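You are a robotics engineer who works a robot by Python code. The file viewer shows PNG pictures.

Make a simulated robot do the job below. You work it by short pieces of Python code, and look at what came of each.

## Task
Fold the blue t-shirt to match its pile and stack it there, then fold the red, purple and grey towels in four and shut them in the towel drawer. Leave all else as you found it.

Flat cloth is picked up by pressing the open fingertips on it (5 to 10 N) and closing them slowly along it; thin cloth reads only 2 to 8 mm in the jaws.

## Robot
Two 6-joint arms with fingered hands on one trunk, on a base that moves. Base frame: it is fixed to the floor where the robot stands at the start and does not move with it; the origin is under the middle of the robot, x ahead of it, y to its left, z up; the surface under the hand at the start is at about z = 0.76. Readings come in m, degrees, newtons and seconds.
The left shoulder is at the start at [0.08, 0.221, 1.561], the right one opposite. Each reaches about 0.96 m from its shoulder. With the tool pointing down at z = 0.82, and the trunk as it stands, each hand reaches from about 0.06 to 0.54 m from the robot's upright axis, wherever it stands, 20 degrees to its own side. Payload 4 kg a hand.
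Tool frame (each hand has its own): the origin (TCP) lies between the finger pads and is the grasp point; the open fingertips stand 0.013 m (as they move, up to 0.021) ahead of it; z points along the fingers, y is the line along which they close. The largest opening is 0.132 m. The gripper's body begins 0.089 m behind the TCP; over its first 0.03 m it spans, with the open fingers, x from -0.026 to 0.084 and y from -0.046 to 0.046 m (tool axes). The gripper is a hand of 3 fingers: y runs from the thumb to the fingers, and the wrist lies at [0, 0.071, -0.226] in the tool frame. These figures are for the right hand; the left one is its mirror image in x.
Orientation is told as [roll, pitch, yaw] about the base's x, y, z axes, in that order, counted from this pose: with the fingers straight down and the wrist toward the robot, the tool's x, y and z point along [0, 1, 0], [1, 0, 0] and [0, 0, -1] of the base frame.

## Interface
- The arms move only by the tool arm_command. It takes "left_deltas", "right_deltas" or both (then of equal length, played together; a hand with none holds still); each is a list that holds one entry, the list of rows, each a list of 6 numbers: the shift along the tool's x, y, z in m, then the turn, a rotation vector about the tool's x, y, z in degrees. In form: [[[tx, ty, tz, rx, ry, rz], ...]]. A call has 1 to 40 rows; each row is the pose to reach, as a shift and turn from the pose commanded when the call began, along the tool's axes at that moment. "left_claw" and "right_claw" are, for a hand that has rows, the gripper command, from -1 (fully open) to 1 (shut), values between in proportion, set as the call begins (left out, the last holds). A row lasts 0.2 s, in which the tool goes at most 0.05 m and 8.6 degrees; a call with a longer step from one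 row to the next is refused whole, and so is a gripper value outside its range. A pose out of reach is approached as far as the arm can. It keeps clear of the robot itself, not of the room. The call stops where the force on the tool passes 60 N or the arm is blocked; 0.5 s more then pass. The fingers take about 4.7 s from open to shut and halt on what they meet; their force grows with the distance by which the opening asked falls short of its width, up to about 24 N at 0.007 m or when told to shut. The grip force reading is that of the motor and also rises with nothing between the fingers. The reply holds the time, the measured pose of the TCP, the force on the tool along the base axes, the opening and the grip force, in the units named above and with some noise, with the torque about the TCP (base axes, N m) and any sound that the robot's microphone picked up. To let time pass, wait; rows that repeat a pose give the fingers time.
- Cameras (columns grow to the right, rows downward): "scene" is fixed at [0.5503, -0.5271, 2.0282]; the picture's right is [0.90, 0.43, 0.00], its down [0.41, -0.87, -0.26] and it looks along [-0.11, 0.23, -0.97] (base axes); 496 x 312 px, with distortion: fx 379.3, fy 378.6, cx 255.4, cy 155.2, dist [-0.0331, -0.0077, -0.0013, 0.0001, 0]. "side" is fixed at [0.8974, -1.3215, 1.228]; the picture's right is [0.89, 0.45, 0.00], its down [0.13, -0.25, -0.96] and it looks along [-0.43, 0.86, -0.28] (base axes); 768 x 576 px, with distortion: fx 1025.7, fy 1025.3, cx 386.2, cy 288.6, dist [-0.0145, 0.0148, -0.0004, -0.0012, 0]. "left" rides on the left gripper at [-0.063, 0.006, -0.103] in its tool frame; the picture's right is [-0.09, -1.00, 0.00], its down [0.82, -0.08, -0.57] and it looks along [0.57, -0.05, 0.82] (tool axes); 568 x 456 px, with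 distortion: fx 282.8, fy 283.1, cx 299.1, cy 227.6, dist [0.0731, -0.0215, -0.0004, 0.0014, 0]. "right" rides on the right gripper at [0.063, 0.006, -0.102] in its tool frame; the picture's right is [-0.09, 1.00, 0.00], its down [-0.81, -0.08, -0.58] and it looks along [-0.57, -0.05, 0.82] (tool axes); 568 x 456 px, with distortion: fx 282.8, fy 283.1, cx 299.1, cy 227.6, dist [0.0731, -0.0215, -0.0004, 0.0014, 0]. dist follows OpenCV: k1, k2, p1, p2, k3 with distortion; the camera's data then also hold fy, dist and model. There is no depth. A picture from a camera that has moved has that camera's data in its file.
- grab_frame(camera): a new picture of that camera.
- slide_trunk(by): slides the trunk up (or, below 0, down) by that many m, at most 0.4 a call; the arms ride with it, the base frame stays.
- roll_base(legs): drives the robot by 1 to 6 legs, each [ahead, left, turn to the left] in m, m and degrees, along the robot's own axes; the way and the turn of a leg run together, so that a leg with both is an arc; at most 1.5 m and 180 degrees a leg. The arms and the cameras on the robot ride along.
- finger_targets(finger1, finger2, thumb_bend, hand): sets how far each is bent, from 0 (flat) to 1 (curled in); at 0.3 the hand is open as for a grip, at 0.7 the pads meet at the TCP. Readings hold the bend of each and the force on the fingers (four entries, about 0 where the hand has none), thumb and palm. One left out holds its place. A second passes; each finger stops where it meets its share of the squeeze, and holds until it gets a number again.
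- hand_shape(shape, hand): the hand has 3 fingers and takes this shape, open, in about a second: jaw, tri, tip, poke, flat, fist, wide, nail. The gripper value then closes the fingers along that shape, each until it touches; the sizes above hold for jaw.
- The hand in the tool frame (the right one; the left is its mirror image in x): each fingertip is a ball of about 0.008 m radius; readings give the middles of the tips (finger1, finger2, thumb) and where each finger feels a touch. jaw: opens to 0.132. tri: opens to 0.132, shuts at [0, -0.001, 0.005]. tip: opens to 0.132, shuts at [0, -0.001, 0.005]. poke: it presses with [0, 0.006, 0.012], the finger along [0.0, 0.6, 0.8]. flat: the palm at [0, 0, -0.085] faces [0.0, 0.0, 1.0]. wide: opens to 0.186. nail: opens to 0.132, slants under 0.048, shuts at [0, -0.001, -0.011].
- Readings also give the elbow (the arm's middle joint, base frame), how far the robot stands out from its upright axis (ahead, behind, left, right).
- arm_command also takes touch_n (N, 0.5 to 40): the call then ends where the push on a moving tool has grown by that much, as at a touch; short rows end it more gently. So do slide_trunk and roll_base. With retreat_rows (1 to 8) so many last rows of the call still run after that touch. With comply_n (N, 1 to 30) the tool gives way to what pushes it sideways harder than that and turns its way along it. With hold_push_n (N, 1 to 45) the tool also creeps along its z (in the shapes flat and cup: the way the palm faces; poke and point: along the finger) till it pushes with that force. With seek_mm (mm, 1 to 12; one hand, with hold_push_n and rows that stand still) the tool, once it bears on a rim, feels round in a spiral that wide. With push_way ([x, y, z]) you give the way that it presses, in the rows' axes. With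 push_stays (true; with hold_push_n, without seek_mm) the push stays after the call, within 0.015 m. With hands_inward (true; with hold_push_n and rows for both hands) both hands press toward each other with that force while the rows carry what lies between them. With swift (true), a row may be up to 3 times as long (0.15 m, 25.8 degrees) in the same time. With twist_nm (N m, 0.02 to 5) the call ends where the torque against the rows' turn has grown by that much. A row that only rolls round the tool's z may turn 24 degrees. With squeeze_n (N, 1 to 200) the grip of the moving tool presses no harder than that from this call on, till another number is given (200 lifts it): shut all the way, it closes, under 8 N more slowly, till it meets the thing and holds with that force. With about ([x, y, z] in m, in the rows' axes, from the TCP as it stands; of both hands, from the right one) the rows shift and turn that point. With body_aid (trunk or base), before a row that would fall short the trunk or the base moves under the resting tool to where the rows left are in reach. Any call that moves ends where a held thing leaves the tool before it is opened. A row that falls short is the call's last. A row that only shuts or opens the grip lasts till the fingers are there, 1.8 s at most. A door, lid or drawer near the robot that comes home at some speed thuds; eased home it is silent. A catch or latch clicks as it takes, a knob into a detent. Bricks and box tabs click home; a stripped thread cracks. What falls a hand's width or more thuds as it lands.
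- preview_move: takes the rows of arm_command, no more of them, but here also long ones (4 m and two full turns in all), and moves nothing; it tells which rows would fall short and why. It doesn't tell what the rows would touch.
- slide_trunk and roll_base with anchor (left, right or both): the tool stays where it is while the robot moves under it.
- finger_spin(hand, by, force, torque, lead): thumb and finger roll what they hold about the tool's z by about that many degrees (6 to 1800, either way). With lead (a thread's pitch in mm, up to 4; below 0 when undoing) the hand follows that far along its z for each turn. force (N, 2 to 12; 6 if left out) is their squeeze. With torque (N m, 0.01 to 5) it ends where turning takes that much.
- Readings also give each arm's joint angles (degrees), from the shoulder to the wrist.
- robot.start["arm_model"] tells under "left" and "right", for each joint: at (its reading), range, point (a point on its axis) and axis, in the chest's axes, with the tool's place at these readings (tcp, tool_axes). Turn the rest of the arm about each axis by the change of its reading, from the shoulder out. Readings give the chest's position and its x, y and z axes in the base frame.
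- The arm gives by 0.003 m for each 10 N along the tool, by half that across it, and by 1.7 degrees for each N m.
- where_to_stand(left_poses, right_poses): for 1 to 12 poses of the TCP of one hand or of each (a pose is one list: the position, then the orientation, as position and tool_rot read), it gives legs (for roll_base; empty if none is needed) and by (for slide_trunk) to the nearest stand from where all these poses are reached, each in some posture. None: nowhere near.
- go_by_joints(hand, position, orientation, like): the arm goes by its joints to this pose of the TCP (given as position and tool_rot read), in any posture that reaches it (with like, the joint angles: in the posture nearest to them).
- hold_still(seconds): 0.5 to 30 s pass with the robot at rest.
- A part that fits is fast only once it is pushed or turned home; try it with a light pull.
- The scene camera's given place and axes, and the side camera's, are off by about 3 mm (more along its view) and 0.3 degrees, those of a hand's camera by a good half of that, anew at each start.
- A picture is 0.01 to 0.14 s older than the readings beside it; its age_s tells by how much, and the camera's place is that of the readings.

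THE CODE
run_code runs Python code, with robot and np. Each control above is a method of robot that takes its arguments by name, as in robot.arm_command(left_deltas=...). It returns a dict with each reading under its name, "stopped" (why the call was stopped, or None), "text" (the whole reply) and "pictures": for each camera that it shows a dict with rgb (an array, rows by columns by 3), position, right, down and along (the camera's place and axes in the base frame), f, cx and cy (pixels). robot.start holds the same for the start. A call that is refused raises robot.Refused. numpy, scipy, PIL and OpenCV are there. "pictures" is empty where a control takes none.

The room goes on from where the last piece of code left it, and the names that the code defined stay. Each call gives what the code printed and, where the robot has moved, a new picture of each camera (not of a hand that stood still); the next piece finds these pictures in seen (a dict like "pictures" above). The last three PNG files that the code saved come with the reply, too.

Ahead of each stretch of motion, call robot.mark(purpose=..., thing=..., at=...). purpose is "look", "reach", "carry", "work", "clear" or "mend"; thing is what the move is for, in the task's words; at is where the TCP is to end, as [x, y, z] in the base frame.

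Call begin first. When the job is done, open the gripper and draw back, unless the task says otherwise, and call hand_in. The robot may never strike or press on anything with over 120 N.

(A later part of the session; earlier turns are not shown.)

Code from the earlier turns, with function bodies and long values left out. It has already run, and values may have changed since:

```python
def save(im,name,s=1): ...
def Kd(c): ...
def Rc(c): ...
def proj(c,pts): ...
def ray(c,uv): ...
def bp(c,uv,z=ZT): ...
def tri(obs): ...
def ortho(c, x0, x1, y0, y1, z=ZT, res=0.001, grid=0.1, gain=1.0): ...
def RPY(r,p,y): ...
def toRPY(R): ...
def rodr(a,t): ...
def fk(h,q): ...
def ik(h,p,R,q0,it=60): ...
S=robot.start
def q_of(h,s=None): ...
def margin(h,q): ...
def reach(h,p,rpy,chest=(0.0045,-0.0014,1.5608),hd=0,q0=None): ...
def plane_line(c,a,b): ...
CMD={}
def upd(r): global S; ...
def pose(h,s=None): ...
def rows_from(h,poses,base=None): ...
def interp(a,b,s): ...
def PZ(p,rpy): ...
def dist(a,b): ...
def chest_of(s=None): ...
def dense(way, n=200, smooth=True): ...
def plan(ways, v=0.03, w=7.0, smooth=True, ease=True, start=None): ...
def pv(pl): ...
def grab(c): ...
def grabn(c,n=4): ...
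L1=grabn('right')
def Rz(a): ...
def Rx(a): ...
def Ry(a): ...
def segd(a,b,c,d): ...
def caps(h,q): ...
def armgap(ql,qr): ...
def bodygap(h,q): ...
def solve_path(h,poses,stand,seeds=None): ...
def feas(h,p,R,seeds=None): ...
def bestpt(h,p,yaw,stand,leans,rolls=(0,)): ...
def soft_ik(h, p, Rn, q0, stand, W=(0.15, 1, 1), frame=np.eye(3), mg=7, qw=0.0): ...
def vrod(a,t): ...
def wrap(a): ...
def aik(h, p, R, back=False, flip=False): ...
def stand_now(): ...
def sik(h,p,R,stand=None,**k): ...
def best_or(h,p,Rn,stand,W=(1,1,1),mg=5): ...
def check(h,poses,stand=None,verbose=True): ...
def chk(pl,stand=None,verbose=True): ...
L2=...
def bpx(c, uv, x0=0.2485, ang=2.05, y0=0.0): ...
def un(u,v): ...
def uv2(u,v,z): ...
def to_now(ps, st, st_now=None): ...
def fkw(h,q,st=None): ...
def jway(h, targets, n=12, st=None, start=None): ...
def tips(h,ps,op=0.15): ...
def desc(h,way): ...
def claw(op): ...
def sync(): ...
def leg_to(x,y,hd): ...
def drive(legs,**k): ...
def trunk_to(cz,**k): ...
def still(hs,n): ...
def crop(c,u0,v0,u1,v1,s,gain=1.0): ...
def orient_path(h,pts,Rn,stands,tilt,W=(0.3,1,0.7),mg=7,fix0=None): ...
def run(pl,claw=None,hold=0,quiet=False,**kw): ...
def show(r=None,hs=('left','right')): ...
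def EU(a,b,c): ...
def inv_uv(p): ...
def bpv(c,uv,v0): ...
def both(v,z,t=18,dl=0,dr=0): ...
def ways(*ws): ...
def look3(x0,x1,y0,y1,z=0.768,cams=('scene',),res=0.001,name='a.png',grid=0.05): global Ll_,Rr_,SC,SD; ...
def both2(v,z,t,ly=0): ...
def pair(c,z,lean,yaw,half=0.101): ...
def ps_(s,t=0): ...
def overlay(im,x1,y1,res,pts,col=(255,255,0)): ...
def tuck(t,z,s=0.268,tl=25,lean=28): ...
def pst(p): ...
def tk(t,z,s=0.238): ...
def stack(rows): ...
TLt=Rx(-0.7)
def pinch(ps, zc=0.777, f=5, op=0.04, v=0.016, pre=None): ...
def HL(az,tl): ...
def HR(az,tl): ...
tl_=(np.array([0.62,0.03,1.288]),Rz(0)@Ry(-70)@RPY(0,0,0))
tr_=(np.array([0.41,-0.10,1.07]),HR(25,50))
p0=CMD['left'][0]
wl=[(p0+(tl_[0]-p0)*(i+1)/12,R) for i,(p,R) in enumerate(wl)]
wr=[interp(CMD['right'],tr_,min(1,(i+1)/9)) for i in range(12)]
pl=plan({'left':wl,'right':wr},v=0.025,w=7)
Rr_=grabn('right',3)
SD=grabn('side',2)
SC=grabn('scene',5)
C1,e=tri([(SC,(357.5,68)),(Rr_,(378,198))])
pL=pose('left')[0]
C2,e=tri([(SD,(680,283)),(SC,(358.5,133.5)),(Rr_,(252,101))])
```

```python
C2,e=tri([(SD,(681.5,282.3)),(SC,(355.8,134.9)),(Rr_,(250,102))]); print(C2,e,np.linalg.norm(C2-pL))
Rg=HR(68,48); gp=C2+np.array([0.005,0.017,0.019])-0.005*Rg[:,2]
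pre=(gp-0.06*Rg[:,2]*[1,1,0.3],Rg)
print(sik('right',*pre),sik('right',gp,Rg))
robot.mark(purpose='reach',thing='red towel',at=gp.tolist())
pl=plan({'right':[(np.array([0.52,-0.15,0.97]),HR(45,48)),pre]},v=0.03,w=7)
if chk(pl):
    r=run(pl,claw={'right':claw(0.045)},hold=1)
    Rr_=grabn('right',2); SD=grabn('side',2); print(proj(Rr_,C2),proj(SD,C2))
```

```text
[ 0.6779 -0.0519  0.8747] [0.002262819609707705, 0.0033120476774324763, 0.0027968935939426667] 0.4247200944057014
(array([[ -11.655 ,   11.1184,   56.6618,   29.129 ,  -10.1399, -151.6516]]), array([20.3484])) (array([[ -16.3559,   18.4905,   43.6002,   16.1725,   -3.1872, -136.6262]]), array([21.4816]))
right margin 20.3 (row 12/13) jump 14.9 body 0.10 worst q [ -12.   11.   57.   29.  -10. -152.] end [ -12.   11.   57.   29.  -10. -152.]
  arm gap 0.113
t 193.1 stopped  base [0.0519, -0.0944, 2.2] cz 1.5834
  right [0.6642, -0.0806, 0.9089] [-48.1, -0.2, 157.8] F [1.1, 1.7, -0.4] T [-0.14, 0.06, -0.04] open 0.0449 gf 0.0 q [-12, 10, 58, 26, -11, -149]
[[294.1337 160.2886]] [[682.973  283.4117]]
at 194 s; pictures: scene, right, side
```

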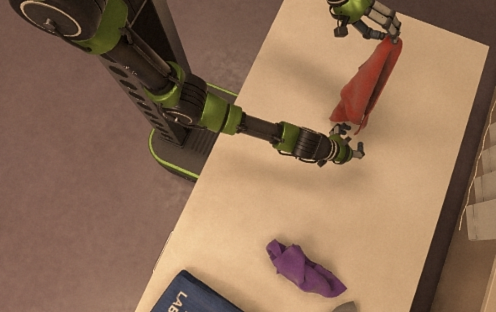

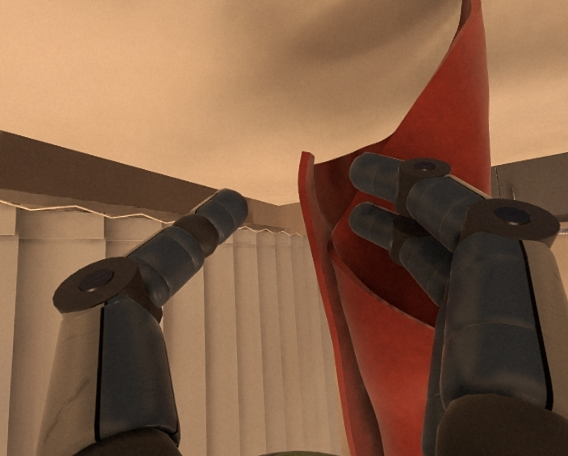

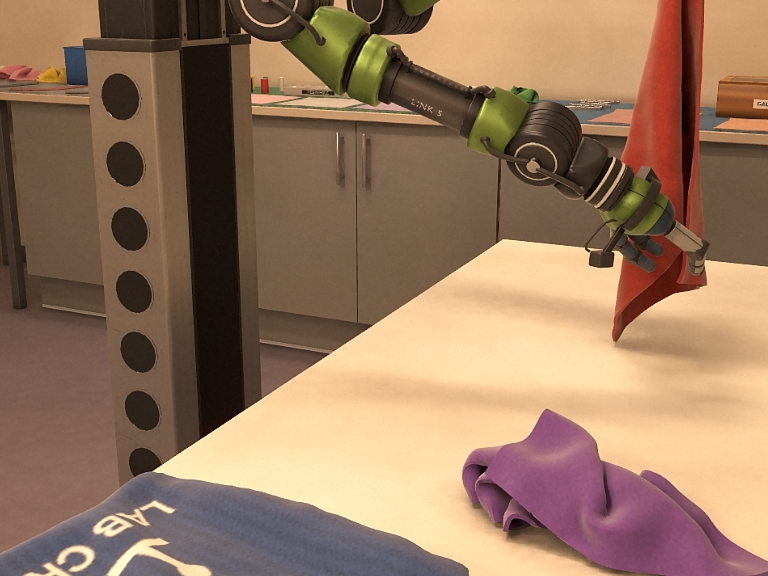

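```python
C2,e=tri([(SD,(681,282)),(SC,(355.8,134.9)),(Rr_,(304,153))]); 
v=ray(Rr_,(304,153))[0]; C2=Rr_['position']+v*((C2-Rr_['position'])@v); print(C2,e)
Rg=HR(70,38); gp=C2+np.array([0.003,0.016,0.019])-0.005*Rg[:,2]
pl=plan({'right':[(gp,Rg)]},v=0.012,w=3)
if chk(pl):
    r=run(pl); save(grab('right')['rgb'],'a.png')
    r=run(still(['right'],9),claw={'right':1})
```

```text
[ 0.6732 -0.0485  0.8706] [0.0026980954481153363, 0.004688892546239713, 0.0039708132027634875]
right margin 25.8 (row 5/6) jump 11.7 body 0.19 worst q [ -19.   19.   48.  -16.  -14. -111.] end [ -19.   19.   48.  -16.  -14. -111.]
  arm gap 0.169
t 195.8 stopped  base [0.0519, -0.0944, 2.2] cz 1.5834
  right [0.675, -0.0362, 0.8928] [-38.0, -0.2, 159.9] F [1.2, 1.5, -0.2] T [-0.16, 0.12, 0.0] open 0.0449 gf 0.1 q [-19, 18, 50, -16, -15, -111]
t 200.8 stopped  base [0.0519, -0.0944, 2.2] cz 1.5834
  right [0.6749, -0.0355, 0.893] [-38.0, -0.2, 159.9] F [1.1, 1.8, -0.3] T [-0.17, 0.1, -0.01] open 0.0 gf 24.3 q [-19, 18, 50, -16, -15, -111]
at 201 s; pictures: scene, right, side, a.png
```

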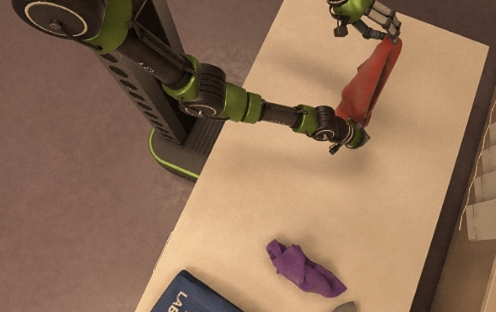

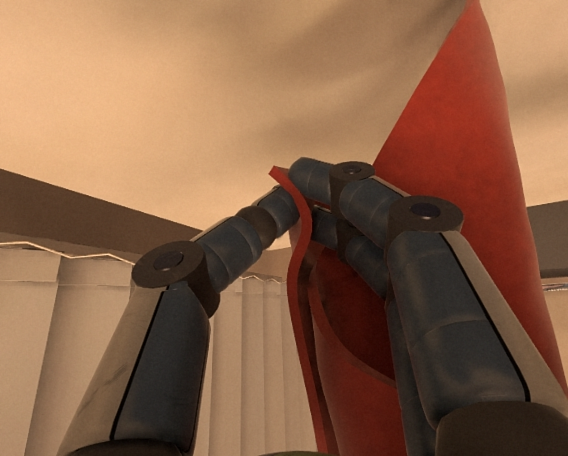

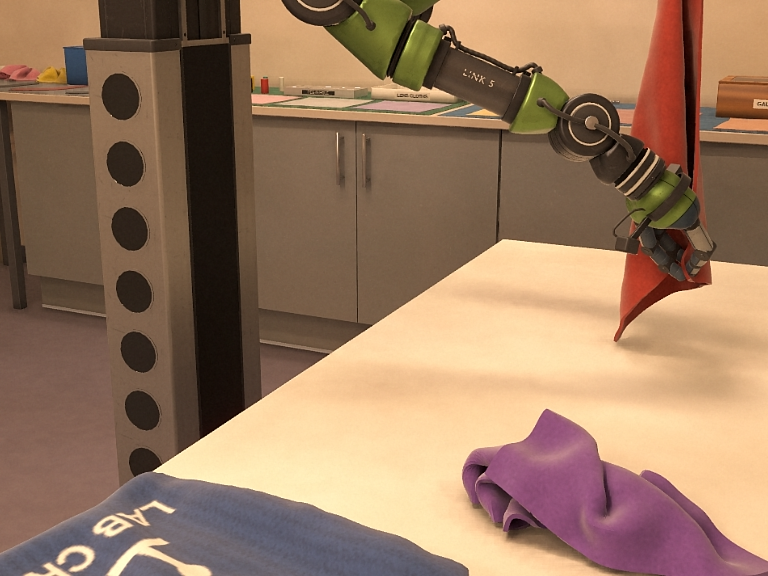

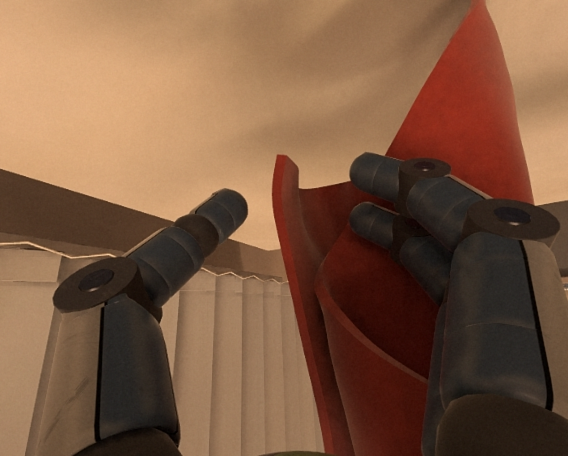

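```python
def LO(az,l): return Rz(az)@Ry(-l)@RPY(0,0,0)
def RO(yaw,l,tl=0): return Ry(-l)@Rx(tl)@RPY(0,0,yaw)
pts=((0.66,1.09),(0.64,1.035),(0.50,0.90),(0.625,0.80))
for cz in (1.583,1.53):
  st=stand_now()[:3]+(cz,)
  for az,l in ((-45,62),(-40,55),(-30,55),(-30,45)): print(cz,'L',az,l,[int(sik('left',[x,0.11,z],LO(az,l),st)[1][0]) for x,z in pts],sik('left',[0.625,0.11,0.8],LO(az,l),st)[0].round(0))
  for yaw,l,tl in ((160,0,0),(160,10,0),(150,10,10),(160,-10,0)): print(cz,'R',yaw,l,tl,[int(sik('right',[x,-0.295,z],RO(yaw,l,tl),st)[1][0]) for x,z in pts],sik('right',[0.625,-0.295,0.8],RO(yaw,l,tl),st)[0].round(0))
```

```text
1.583 L -45 62 [24, 31, 50, -13] [[ 11.  27.  12.  36. -33. -88.]]
1.583 L -40 55 [18, 26, 47, 0] [[  8.  23.  23.  19. -37. -64.]]
1.583 L -30 55 [20, 28, 50, 11] [[  5.  17.  34.  14. -39. -47.]]
1.583 L -30 45 [9, 18, 39, 13] [[  2.  19.  36.   4. -50. -36.]]
1.583 R 160 0 0 [15, 18, 29, 17] [[  -3.   18.   40.  -38.  -26. -125.]]
1.583 R 160 10 0 [19, 22, 39, 23] [[  -3.   12.   46.  -59.  -20. -104.]]
1.583 R 150 10 10 [27, 29, 38, 24] [[   1.   12.   46.  -39.  -18. -112.]]
1.583 R 160 -10 0 [13, 15, 22, -1] [[  -2.   30.   21.  -33.  -28. -130.]]
1.53 L -45 62 [16, 23, 42, 24] [[ 11.  13.  46.  24. -50. -73.]]
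1.53 L -40 55 [10, 18, 39, 31] [[  8.  11.  53.  14. -55. -57.]]
1.53 L -30 55 [11, 20, 42, 35] [[  5.   8.  58.  11. -54. -43.]]
1.53 L -30 45 [1, 9, 30, 36] [[  2.  10.  58.   3. -65. -35.]]
1.53 R 160 0 0 [13, 15, 24, 33] [[  -3.   11.   60.  -26.  -37. -139.]]
1.53 R 160 10 0 [16, 19, 33, 42] [[  -3.    6.   64.  -37.  -28. -127.]]
1.53 R 150 10 10 [25, 27, 34, 42] [[   1.    6.   65.  -24.  -29. -128.]]
1.53 R 160 -10 0 [11, 13, 19, 27] [[  -2.   18.   51.  -21.  -45. -145.]]
at 201 s; pictures: none, as the robot has not moved
```

```python
LOr=LO(-35,56); ROr=RO(155,3,0)
robot.mark(purpose='work',thing='red towel',at=[0.655,-0.293,1.075])
e={'left':(np.array([0.655,0.107,1.075]),LOr),'right':(np.array([0.655,-0.293,1.075]),ROr)}
m={'left':(np.array([0.635,0.075,1.225]),LO(-18,65)),'right':(np.array([0.67,-0.205,0.975]),Rz(-22)@Rx(20)@RPY(0,0,180))}
pl=plan(ways(m,e),v=0.022,w=6)
print(np.round([np.linalg.norm(a[0]-b[0]) for a,b in zip(pl['left'],pl['right'])],3))
if chk(pl): r=run(pl,hold=3)
```

```text
[0.401 0.397 0.393 0.389 0.386 0.383 0.381 0.379 0.378 0.377 0.376 0.376
 0.378 0.381 0.385 0.391 0.397 0.4  ]
left margin 8.0 (row 0/18) jump 4.0 body 0.15 worst q [ -20.    4.  132.   -9. -107.   12.] end [  6.   6.  98.  11. -92. -41.]
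right margin 23.2 (row 17/18) jump 5.7 body 0.19 worst q [  -3.   11.   98.  -20.  -71. -149.] end [  -3.   11.   98.  -20.  -71. -149.]
  arm gap 0.173
t 205.7 stopped  base [0.0519, -0.0944, 2.2] cz 1.5834
  left [0.6545, 0.1063, 1.075] [0.1, -56.0, -35.2] F [0.6, -1.8, 0.2] T [0.16, 0.09, 0.09] open 0.0 gf 24.5 q [6, 5, 99, 11, -92, -42]
  right [0.6551, -0.2939, 1.0739] [-1.2, 2.5, 154.8] F [-0.2, -0.1, -0.6] T [0.04, -0.04, 0.01] open 0.0 gf 23.5 q [-4, 10, 98, -21, -72, -149]
at 206 s; pictures: scene, right, left, side
```

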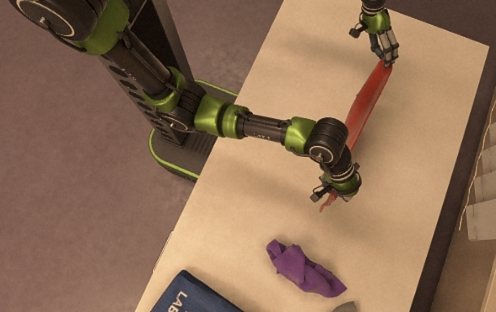

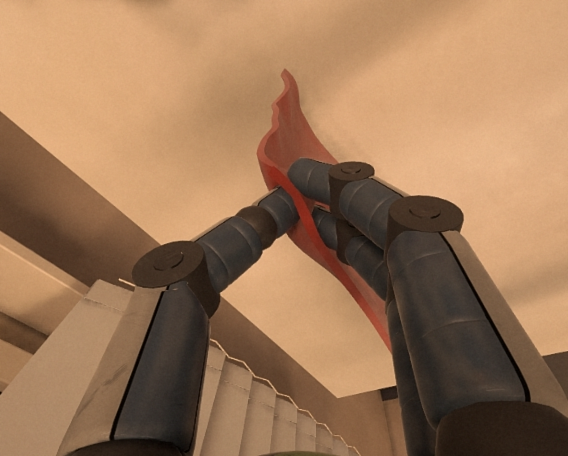

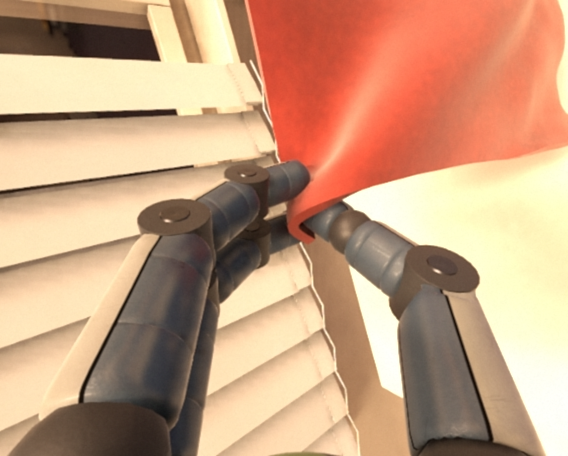

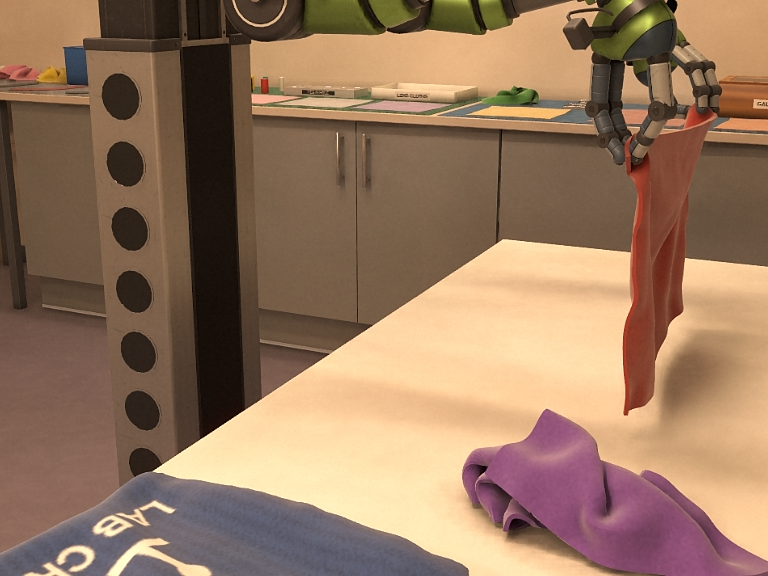

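```python
Rr_=grabn('right',2); SD=grabn('side',2); SC=grabn('scene',5); Ll_=grabn('left',2)
print(tri([(SD,(626,415)),(SC,(320,211)),(Rr_,(286,69))]))
for y in (0.09,0.11):
    v=ray(SD,(682,312))[0]; print(SD['position']+v*(y-SD['position'][1])/v[1])
save(stack([[crop(SD,590,80,750,430,2.4,1.3),crop(SC,300,50,410,225,4.8,1.3)]]),'a.png')
```

```text
(array([ 0.6754, -0.3142,  0.7974]), [0.0007715422535700675, 0.00582134638512659, 0.006303327406964013])
[0.6553 0.09   0.7937]
[0.6519 0.11   0.7876]
at 208 s; pictures: a.png
```

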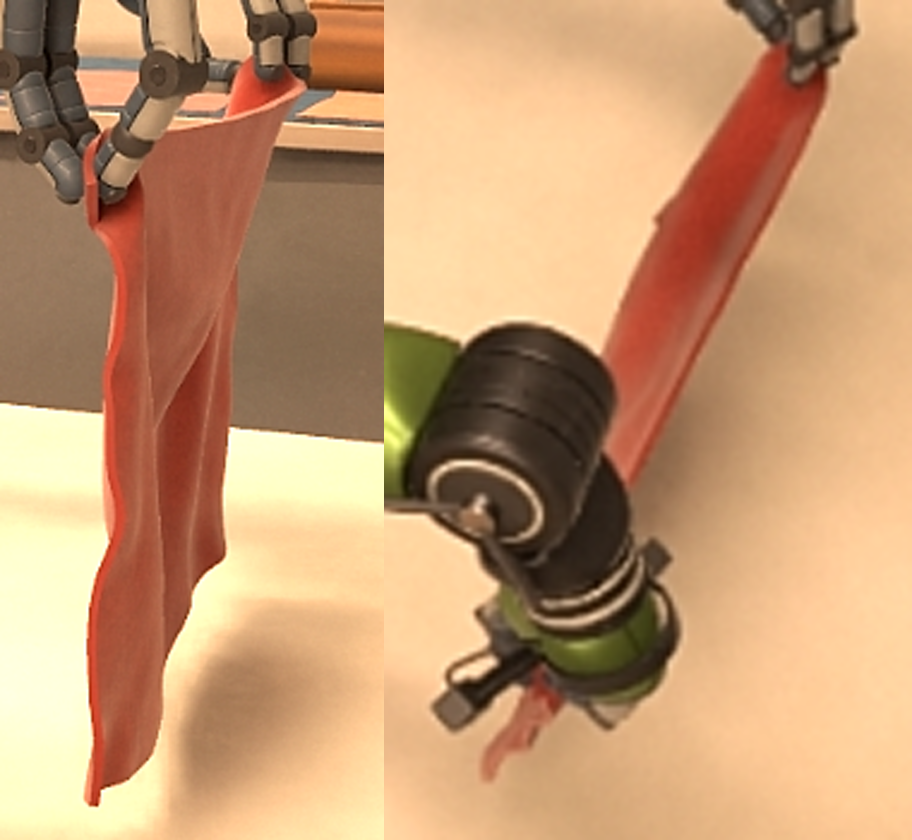

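```python
def tw(x,z,dl=0,dr=0,half=0.2035,yc=-0.093): return {'left':(np.array([x+dl,yc+half,z]),LOr),'right':(np.array([x+dr,yc-half,z]),ROr)}
robot.mark(purpose='work',thing='red towel',at=[0.47,-0.296,0.905])
pl=plan(ways(tw(0.635,1.042),tw(0.56,0.978),tw(0.47,0.905)),v=0.016)
if chk(pl):
    r=run(pl,hold=1); look3(0.35,0.8,-0.4,0.2,z=0.765,cams=('scene','side'))
```

```text
left margin 24.0 (row 0/18) jump 1.7 body 0.07 worst q [  6.   5.  97.  11. -91. -42.] end [ 13. -19.  93.  13. -65. -54.]
right margin 23.4 (row 0/18) jump 1.9 body 0.09 worst q [  -3.   10.   97.  -20.  -70. -149.] end [  -7.  -17.   99.  -29.  -48. -132.]
  arm gap 0.273
t 212.0 stopped  base [0.0519, -0.0944, 2.2] cz 1.5834
  left [0.4694, 0.109, 0.9055] [0.1, -56.0, -35.2] F [1.4, -1.9, 0.9] T [0.16, 0.23, -0.03] open 0.0 gf 24.1 q [13, -19, 94, 13, -65, -55]
  right [0.4694, -0.2971, 0.9047] [-1.3, 2.5, 154.8] F [0.2, 0.2, 0.3] T [0.08, 0.03, 0.03] open 0.0 gf 24.1 q [-7, -17, 99, -30, -48, -132]
at 212 s; pictures: scene, right, left, side, a.png
```

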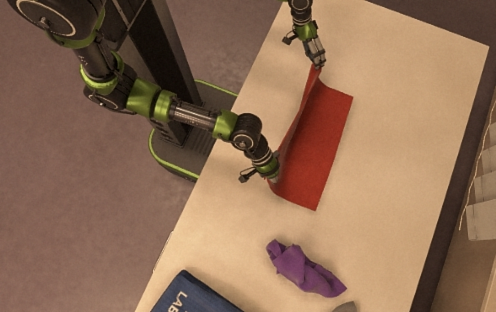

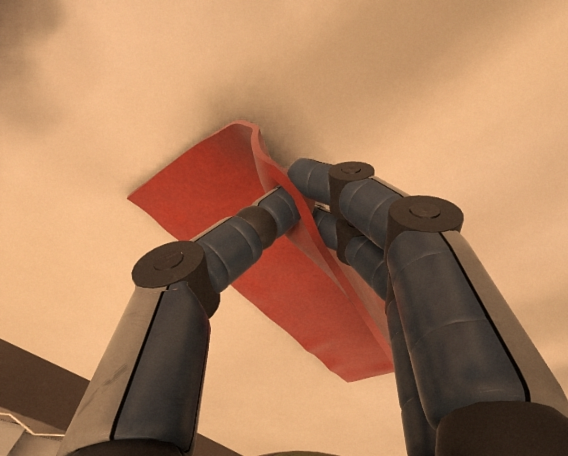

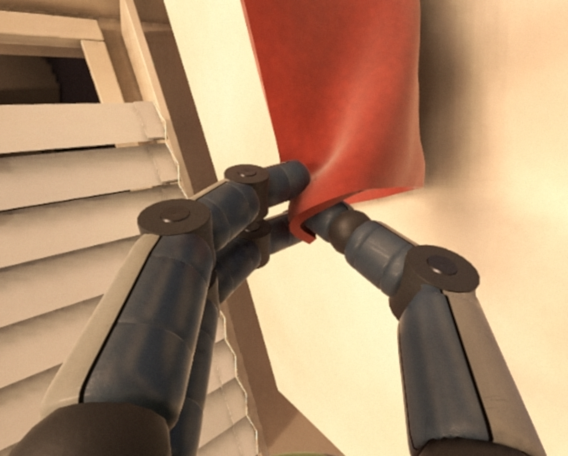

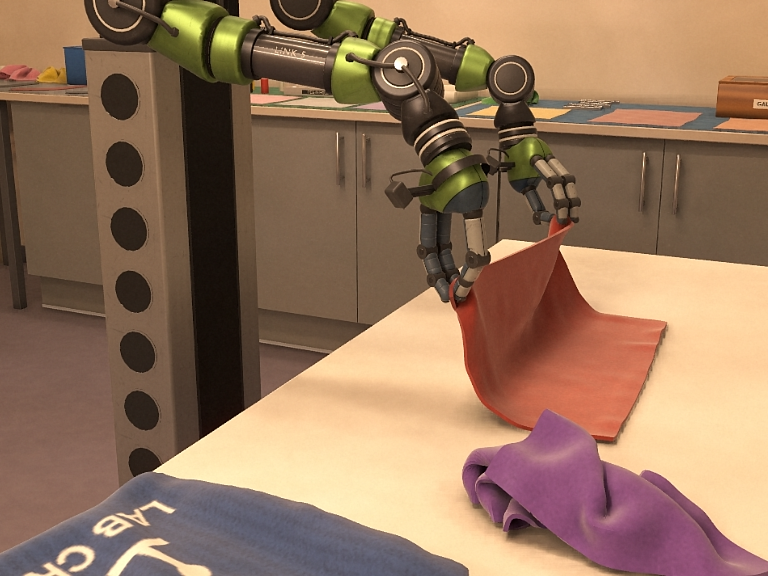

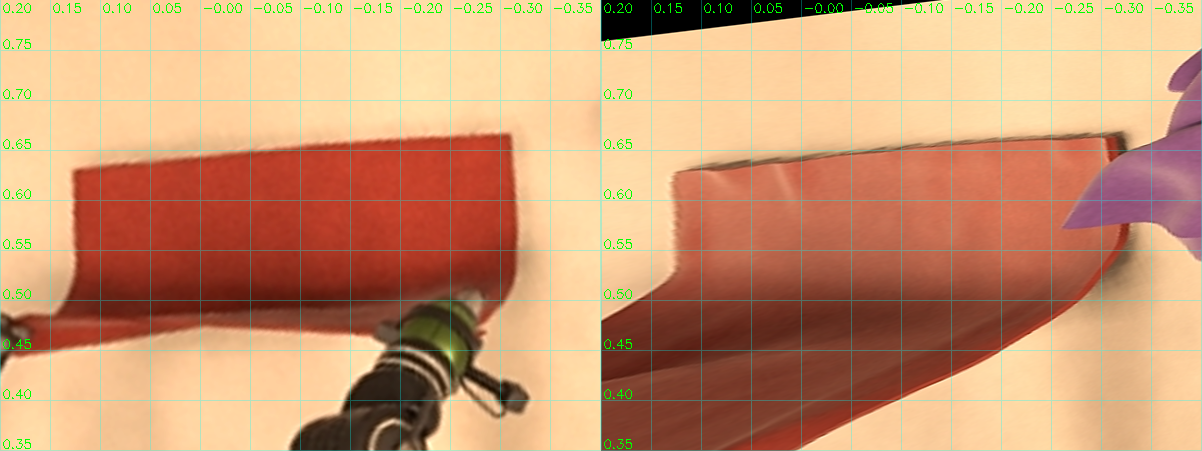

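```python
Rr_=grabn('right',2)
cR=bp(Rr_,(127,198),0.765); cL=bp(Rr_,(348,381),0.765); print(cR,cL,bp(SC,(315.5,210),0.765),bp(SC,(353,97),0.765))
cR=np.array([0.664,-0.316]); cL=np.array([0.628,0.122])
eL=np.r_[cL+[-0.012,-0.015],0.80]; eR=np.r_[cR+[-0.027,0.017],0.791]
print(np.linalg.norm(eL-eR))
def mid(f,z): 
    return {'left':(np.r_[CMD['left'][0][:2]*(1-f)+eL[:2]*f,z],LOr),'right':(np.r_[CMD['right'][0][:2]*(1-f)+eR[:2]*f,z-0.004*f],ROr)}
robot.mark(purpose='work',thing='red towel',at=eR.tolist())
pl=plan(ways(mid(0.2,0.893),mid(0.55,0.858),mid(0.85,0.82),{'left':(eL,LOr),'right':(eR,ROr)}),v=0.016)
if chk(pl):
    r=run(pl,hold=1); look3(0.4,0.75,-0.4,0.2,z=0.768,cams=('scene','side'))
```

```text
[ 0.663  -0.3156  0.765 ] [0.6218 0.1144 0.765 ] [ 0.6675 -0.307   0.765 ] [0.6318 0.1255 0.765 ]
0.4066423489997076
left margin 9.8 (row 13/14) jump 7.6 body 0.07 worst q [  6.  17.  32.  18. -39. -56.] end [  6.  17.  32.  18. -39. -56.]
right margin 6.1 (row 13/14) jump 9.7 body 0.09 worst q [  -3.   23.   28.  -58.  -23. -101.] end [  -3.   23.   28.  -58.  -23. -101.]
  arm gap 0.281
t 215.3 stopped  base [0.0519, -0.0944, 2.2] cz 1.5834
  left [0.6152, 0.1062, 0.8001] [0.2, -56.0, -35.2] F [0.5, -2.0, 0.8] T [0.18, 0.1, 0.06] open 0.0 gf 23.6 q [7, 15, 36, 17, -40, -56]
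  right [0.6365, -0.2994, 0.79] [-1.3, 2.5, 154.9] F [-0.2, 0.5, 1.3] T [0.02, 0.0, 0.02] open 0.0 gf 24.2 q [-3, 21, 32, -54, -24, -104]
at 215 s; pictures: scene, right, left, side, a.png
```

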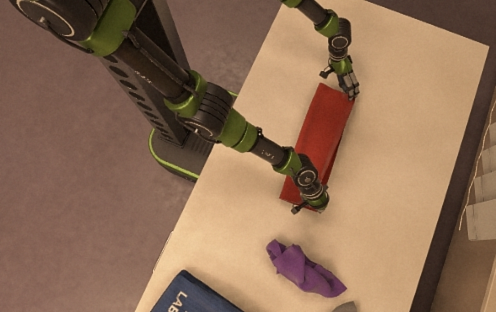

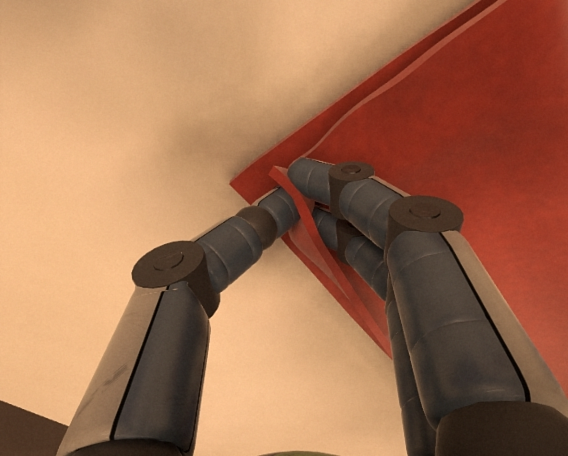

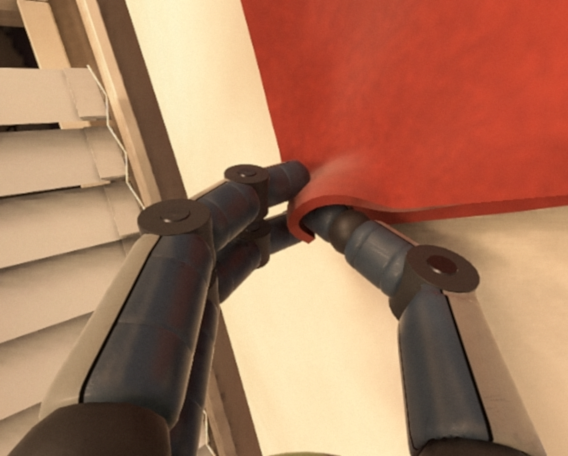

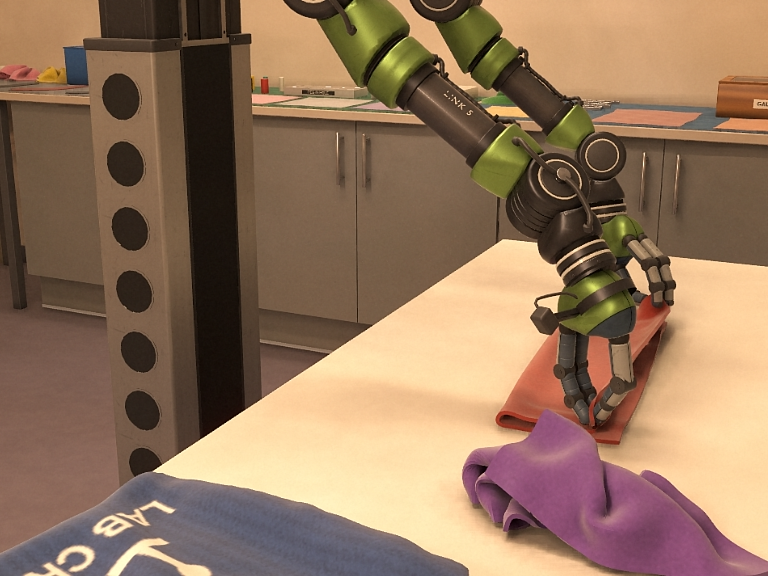

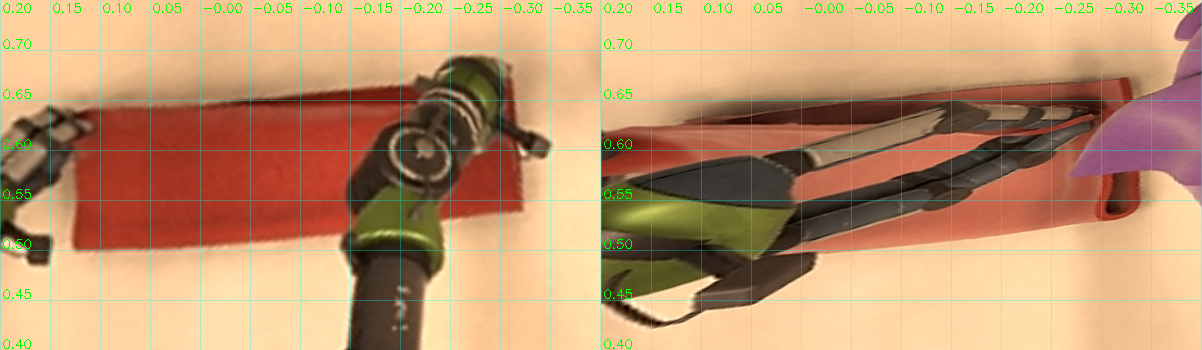

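```python
def release_half(eL,eR,LOr,ROr,upL=None,upR=None,dirL=(-0.35,0.94)):
    d=np.r_[dirL,0]
    L=[(eL+np.array(a,float),LOr) for a in ([0,0,0.001],[0,0,0.003],d*0.003+[0,0,0.005],d*0.01+[0,0,0.006],d*0.02+[0,0,0.006],d*0.032+[0,0,0.008],d*0.045+[0,0,0.016])]
    Rr=[(eR+np.array(a,float),ROr) for a in ([0,0,0.0],[0.002,0,0.001],[0.005,0,0.004],[0.008,0,0.009],[0.01,0,0.017],[0.011,-0.002,0.028],[0.01,-0.005,0.042])]
    return {'left':L,'right':Rr}
pl=release_half(eL,eR,LOr,ROr)
st=stand_now()
for stx in (st,(0.13,-0.094,2,1.53),(0.15,-0.094,2,1.50)):
    print(stx,[[int(sik('left',[x,y,z],Rx(t)@RPY(0,0,yaw),stx)[1][0]) for x,y,z,t in ((0.57,0.09,0.778,0),(0.58,-0.09,0.96,0),(0.6,-0.28,0.80,0),(0.6,-0.28,0.80,15))] for yaw in (94,-86)],
      [[int(sik('right',[x,y,z],Rx(t)@RPY(0,0,yaw),stx)[1][0]) for x,y,z,t in ((0.6,-0.28,0.778,0),(0.58,-0.09,0.96,0),(0.57,0.09,0.80,0),(0.57,0.09,0.80,-15))] for yaw in (94,-86)])
```

```text
(0.0528, -0.0904, 2.2, 1.5834) [[-13, 40, -36, -42], [-17, 10, -58, -73]] [[-17, 11, -47, -61], [-17, 34, -28, -34]]
(0.13, -0.094, 2, 1.53) [[40, 32, -11, -18], [29, -5, -35, -51]] [[34, -3, -26, -41], [35, 27, 15, -11]]
(0.15, -0.094, 2, 1.5) [[35, 28, 20, -4], [23, -11, -27, -42]] [[29, -8, -17, -33], [29, 24, 32, 19]]
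at 215 s; pictures: none, as the robot has not moved
```

```python
STD=(0.09,-0.10,-45,1.50)
print([[int(sik('left',[x,y,z],Rx(t)@RPY(0,0,94),STD)[1][0]) for x,y,z,t in ((0.57,0.09,0.778,0),(0.57,0.07,0.88,0),(0.58,-0.09,0.96,0),(0.6,-0.28,0.80,0),(0.6,-0.28,0.80,20))]])
STD_hi=STD[:3]+(1.583,)
tL=to_now((np.array([0.565,0.085,0.93]),RPY(0,0,94)),STD_hi); tR=to_now((np.array([0.17,-0.60,0.97]),Ry(-30)@RPY(0,0,-10)),STD_hi)
print(tL[0],toRPY(tL[1]),sik('left',*tL),tR[0],toRPY(tR[1]),sik('right',*tR))
pl=release_half(eL,eR,LOr,ROr); s0={h:pl[h][-1] for h in pl}
upL=(s0['left'][0]+[-0.03,0.04,0.07],LO(-25,50)); upR=(s0['right'][0]+[-0.02,0,0.08],RO(150,8))
wl=jway('left',[upL,tL],12,start=s0['left']); wr=jway('right',[upR,tR],12,start=s0['right'])
desc('left',wl[1::2]); desc('right',wr[1::2])
pl2=plan({'left':wl,'right':wr},v=0.04,w=8.2,start=s0); pl={h:pl[h]+pl2[h] for h in pl}; print(chk(pl))
```

```text
[[19, 8, 18, 56, 37]]
[0.2398 0.3838 0.9304] [  0.    0.  141.2] (array([[  75.3216,  -11.9181,   99.2679,   36.3329, -104.4251,   67.5996]]), array([10.5749])) [ 0.474  -0.3714  0.9704] [  5.7251 -29.4987  35.6916] (array([[  21.9386,   -8.0732,  103.1174,   -6.4474, -104.8129,  -59.8326]]), array([10.1871]))
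   [0.59  0.164 0.852] [  4. -53. -39.] tipz 0.784
   [0.572 0.187 0.884] [  1. -50. -26.] tipz 0.818
   [0.543 0.234 0.904] [ -9. -46.   1.] tipz 0.841
   [0.481 0.323 0.92 ] [-18. -37.  43.] tipz 0.865
   [0.366 0.394 0.924] [-17. -20.  91.] tipz 0.887
   [0.24  0.384 0.93 ] [  0.   0. 141.] tipz 0.917
   [ 0.653 -0.302  0.872] [ -2.   7. 156.] tipz 0.85
   [ 0.637 -0.304  0.904] [ -4.   8. 152.] tipz 0.881
   [ 0.606 -0.308  0.924] [ -6.   4. 143.] tipz 0.906
   [ 0.566 -0.322  0.939] [-12.  -7. 121.] tipz 0.917
   [ 0.525 -0.342  0.956] [-11. -23.  86.] tipz 0.914
   [ 0.474 -0.371  0.97 ] [  6. -29.  36.] tipz 0.922
left margin 10.6 (row 31/32) jump 14.2 body 0.09 worst q [  75.  -12.   99.   36. -104.   68.] end [  75.  -12.   99.   36. -104.   68.]
right margin 7.2 (row 1/32) jump 11.3 body 0.11 worst q [  -3.   23.   29.  -56.  -23. -102.] end [  22.   -8.  103.   -6. -105.  -60.]
  arm gap 0.267
True
at 215 s; pictures: none, as the robot has not moved
```

```python
pl=release_half(eL,eR,LOr,ROr); s0={h:pl[h][-1] for h in pl}
tL=(np.array([0.562,0.088,0.90]),RPY(0,0,94))
wl=jway('left',[upL,tL],12,start=s0['left']); wr=jway('right',[upR,tR],12,start=s0['right'])
pl2=plan({'left':wl,'right':wr},v=0.04,w=8.2,start=s0); pl={h:pl[h]+pl2[h] for h in pl}
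robot.mark(purpose='clear',thing='red towel',at=tL[0].tolist())
if chk(pl):
    r=run(pl,claw={'left':claw(0.028),'right':claw(0.03)},hold=1); look3(0.4,0.75,-0.4,0.2,z=0.768,cams=('scene','side'))
```

```text
left margin 11.7 (row 0/27) jump 14.4 body 0.15 worst q [  6.  16.  34.  17. -40. -56.] end [  1.  11.  69.  40. -82.  84.]
right margin 7.2 (row 1/27) jump 9.6 body 0.11 worst q [  -3.   23.   29.  -56.  -23. -102.] end [  22.   -8.  103.   -6. -105.  -60.]
  arm gap 0.295
t 221.9 stopped  base [0.0519, -0.0944, 2.2] cz 1.5834
  left [0.5619, 0.0872, 0.9004] [-0.1, -0.3, 94.1] F [0.2, 0.6, -0.2] T [-0.1, 0.02, -0.01] open 0.0285 gf 0.0 q [1, 10, 70, 40, -82, 84]
  right [0.474, -0.3719, 0.9693] [5.7, -29.5, 35.7] F [1.2, 1.8, -0.2] T [-0.24, 0.17, -0.03] open 0.0304 gf 0.0 q [22, -8, 104, -6, -105, -60]
at 222 s; pictures: scene, right, left, side, a.png
```

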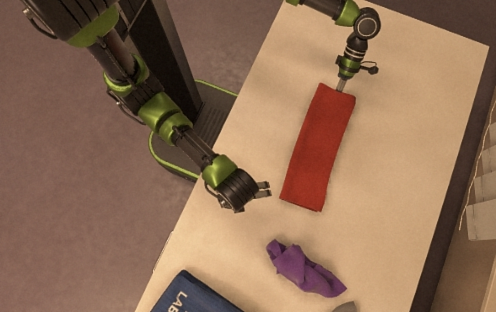

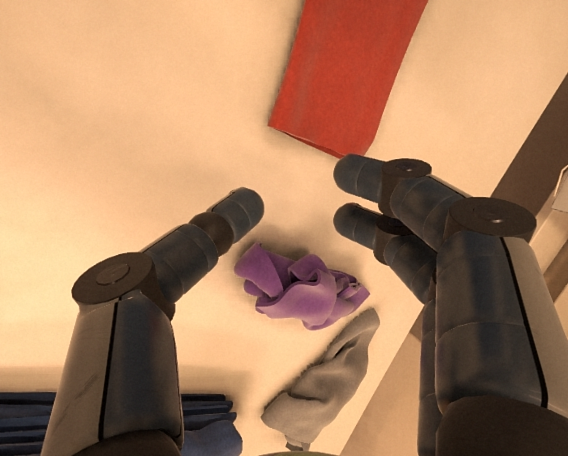

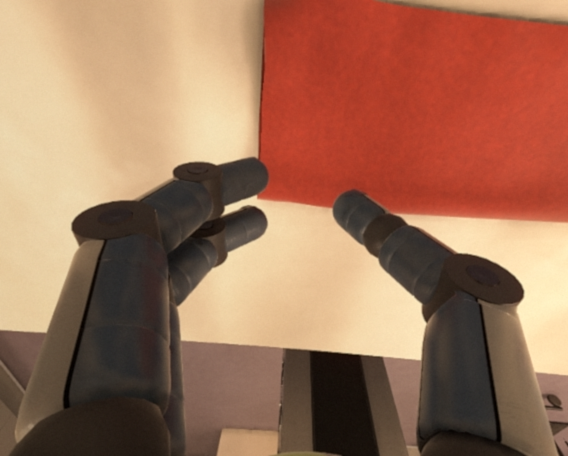

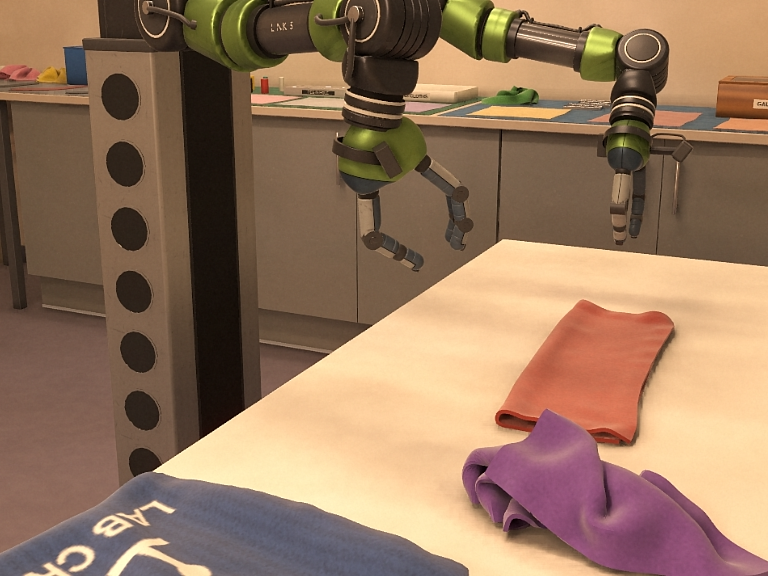

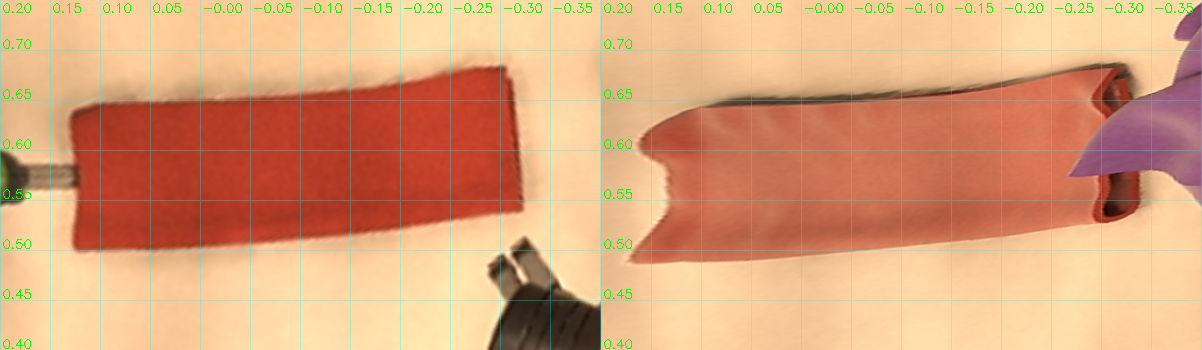

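```python
HB=np.array([0.245,-0.66,0.635]); DA=2.05; dn=Rz(DA)@np.array([1.,0,0]); dt=Rz(DA)@np.array([0,1.,0])
for stx in ((0.09,-0.10,-45),(0.05,-0.12,-45),(0.08,-0.14,-55),(0.05,-0.14,-35)):
  for cz in (1.36,1.42,1.48):
    st=stx+(cz,)
    a=[[int(sik('right',HB-dn*d,Rz(DA)@Ry(-l)@RPY(0,0,0),st)[1][0]) for d in (0,0.12,0.24,0.36)] for l in (35,50)]
    b=[int(sik('left',[0.585,-0.098,z],RPY(0,0,94),st)[1][0]) for z in (0.778,0.83)]
    c=[int(sik('left',[x,y,z],RPY(0,0,yw),st)[1][0]) for x,y,z,yw in ((0.1,-0.45,0.6,94),(0.1,-0.45,0.6,2),(0.0,-0.45,0.6,2),(0.1,-0.65,0.6,2))]
    print(st,a,b,c)
```

```text
(0.09, -0.1, -45, 1.36) [[39, 39, 41, 36], [41, 44, 41, 27]] [24, 17] [24, 8, -14, -49]
(0.09, -0.1, -45, 1.42) [[24, 34, 33, 22], [19, 24, 18, -12]] [32, 25] [-14, -20, -28, -61]
(0.09, -0.1, -45, 1.48) [[-15, -1, -5, -16], [-18, -15, -18, -27]] [40, 33] [-29, -35, -41, -73]
(0.05, -0.12, -45, 1.36) [[38, 38, 40, 40], [42, 45, 42, 33]] [21, 14] [34, 22, 7, -43]
(0.05, -0.12, -45, 1.42) [[23, 36, 38, 32], [19, 28, 27, 11]] [29, 22] [3, -15, -21, -55]
(0.05, -0.12, -45, 1.48) [[-15, 5, 11, -10], [-18, -13, -14, -21]] [36, 30] [-23, -30, -35, -67]
(0.08, -0.14, -55, 1.36) [[38, 38, 40, 42], [41, 45, 42, 38]] [14, 8] [37, 35, 22, -32]
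(0.08, -0.14, -55, 1.42) [[22, 35, 38, 32], [18, 28, 27, 12]] [22, 15] [17, 5, -15, -44]
(0.08, -0.14, -55, 1.48) [[-16, 4, 10, -10], [-18, -13, -14, -21]] [29, 23] [-19, -23, -30, -57]
(0.05, -0.14, -35, 1.36) [[37, 38, 40, 23], [47, 44, 32, 16]] [22, 16] [31, 17, 2, -46]
(0.05, -0.14, -35, 1.42) [[36, 44, 42, 23], [32, 36, 32, 15]] [30, 23] [-1, -17, -22, -57]
(0.05, -0.14, -35, 1.48) [[6, 21, 21, 4], [-11, 4, -11, -19]] [38, 31] [-24, -32, -36, -70]
at 222 s; pictures: none, as the robot has not moved
```

```python
STD=(0.06,-0.13,-45,1.39)
robot.mark(purpose='reach',thing='towel drawer',at=HB.tolist())
r=drive([leg_to(*STD[:3])],anchor='left'); show()
RH=Rz(DA)@Ry(-52)@RPY(0,0,0)
preH=HB-0.085*RH[:,2]*[1,1,0.5]+[0,0,0.0]
dz=S['chest position'][2]-STD[3]
tL=(np.array([0.582,-0.099,0.825]),RPY(0,0,95)@TLt); tR=(preH+[0,0,dz],RH)
pl=plan({'left':[tL],'right':[tR]},v=0.03,w=7)
print(tR[0],[float(tips('right',w,0.06)[:,0].max().round(3)) for w in pl['right']])
if not r['stopped'] and chk(pl):
    r=run(pl,claw={'left':claw(0.05),'right':claw(0.04)})
    r=trunk_to(STD[3],anchor='left'); show()
```

```text
t 229.0 stopped  base [0.06, -0.1253, -44.8] cz 1.5834
  left [0.5606, 0.0905, 0.9005] [0.0, 0.2, 94.3] F [0.6, -0.7, 0.0] T [0.1, 0.1, -0.02] open 0.0285 gf 0.0 q [78, -5, 88, 35, -102, 63]
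  right [0.1427, -0.6275, 0.9695] [5.6, -29.5, -11.0] F [1.7, 0.2, -0.1] T [-0.04, 0.23, -0.03] open 0.0304 gf 0.1 q [22, -8, 104, -6, -105, -60]
[ 0.1781 -0.6624  0.8546] [0.177, 0.181, 0.186, 0.19, 0.194, 0.198, 0.202, 0.205, 0.207]
left margin 15.0 (row 0/9) jump 4.7 body 0.11 worst q [  76.   -6.   87.   36. -100.   64.] end [ 43.  -6.  75.  42. -70.  82.]
right margin 12.9 (row 0/9) jump 5.3 body 0.11 worst q [  22.   -8.  101.   -5. -102.  -61.] end [ 31.  -0.  69.  13. -67. -82.]
  arm gap 0.297
t 231.4 stopped  base [0.06, -0.1253, -44.8] cz 1.5834
  left [0.5813, -0.099, 0.825] [0.0, -0.7, 94.7] F [-0.2, 0.1, 0.0] T [-0.03, -0.04, 0.0] open 0.0499 gf 0.0 q [44, -6, 76, 42, -71, 81]
  right [0.1774, -0.6623, 0.8543] [0.0, -51.9, 1.9] F [3.0, 0.7, -0.5] T [-0.08, 0.29, -0.1] open 0.0398 gf 0.1 q [31, -1, 70, 13, -67, -82]
t 234.7 stopped  base [0.06, -0.1253, -44.8] cz 1.3906
  left [0.5821, -0.0995, 0.8253] [0.0, -0.6, 94.7] F [0.2, -0.1, -0.1] T [-0.01, 0.03, -0.02] open 0.0499 gf 0.1 q [44, -11, 114, 40, -96, 102]
  right [0.1779, -0.6627, 0.6619] [-0.1, -51.9, 1.9] F [2.7, 1.1, -0.5] T [-0.13, 0.27, -0.14] open 0.0398 gf 0.0 q [31, -1, 70, 13, -67, -82]
at 235 s; pictures: scene, right, left, side
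```

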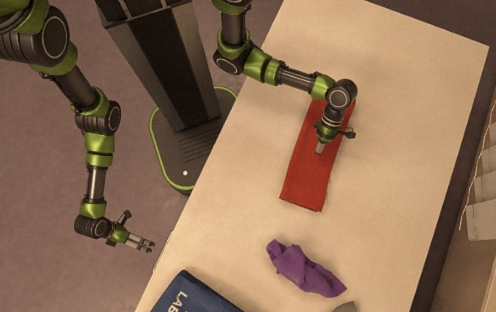

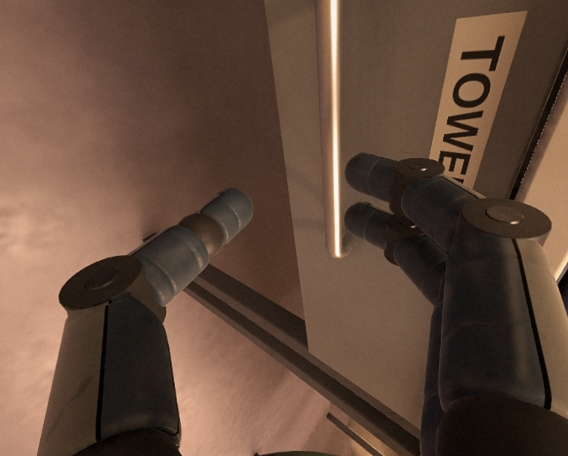

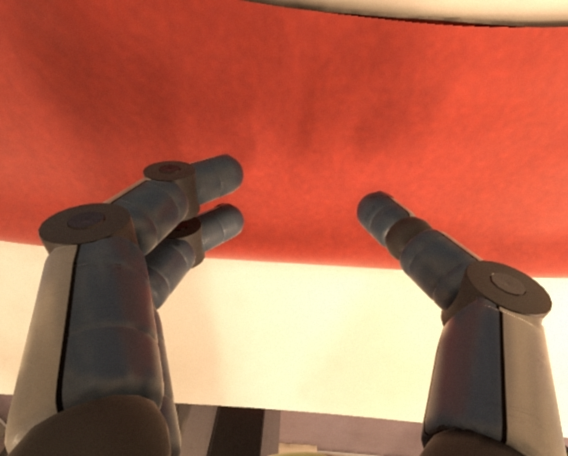

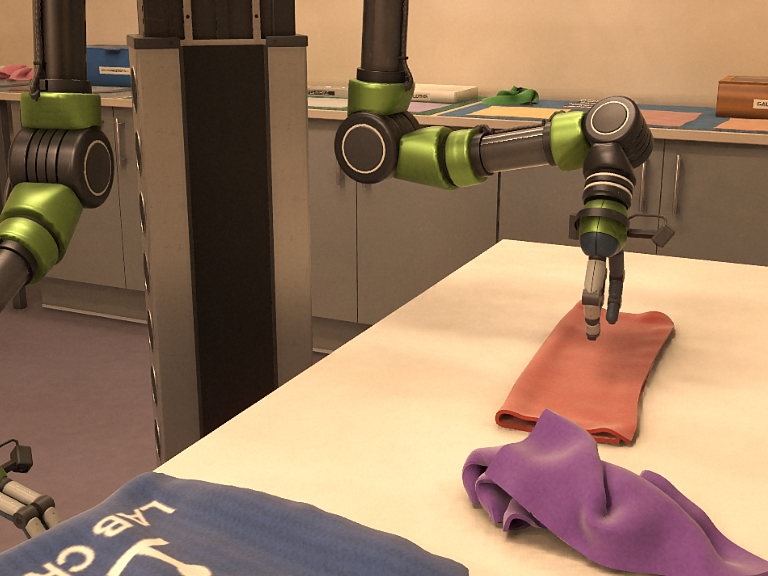

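```python
Rr_=grabn('right',2)
pls=[plane_line(Rr_,(328,2),(336,235)),plane_line(L2,un(775,418),un(840,372)),plane_line(L1,(0.5,181),(18,203))]
for y in (-0.62,-0.66,-0.70):
    A_=np.array([p[0][[0,2]] for p in pls]); b_=np.array([p[1]-p[0][1]*y for p in pls]); x_,rs,_,_=np.linalg.lstsq(A_,b_,rcond=None); print(y,x_,A_@x_-b_)
print(tri([(Rr_,(336,252)),(L1,(26,211))]))
print('label corner',tri([(Rr_,(528,11)),(L2,un(698,270))]),tri([(Rr_,(456,18)),(L2,un(718,310))]))
print('front lower edge',bpx(Rr_,(266,2),0.262),bpx(Rr_,(309,350),0.262))
```

```text
-0.62 [0.2359 0.6391] [ 0.0005 -0.0006  0.0002]
-0.66 [0.236  0.6393] [ 0.0016 -0.0019  0.0005]
-0.7 [0.2361 0.6396] [ 0.0027 -0.0031  0.0008]
(array([ 0.2386, -0.733 ,  0.6419]), [0.000722976940916493, 0.0007229769409166855])
label corner (array([ 0.2701, -0.6025,  0.7103]), [0.0002457083890627031, 0.0002457083890625761]) (array([ 0.2721, -0.6025,  0.684 ]), [0.000682276105956639, 0.0006822761059566876])
front lower edge [ 0.2829 -0.5828  0.5572] [ 0.298  -1.0044  0.5556]
at 235 s; pictures: none, as the robot has not moved
```

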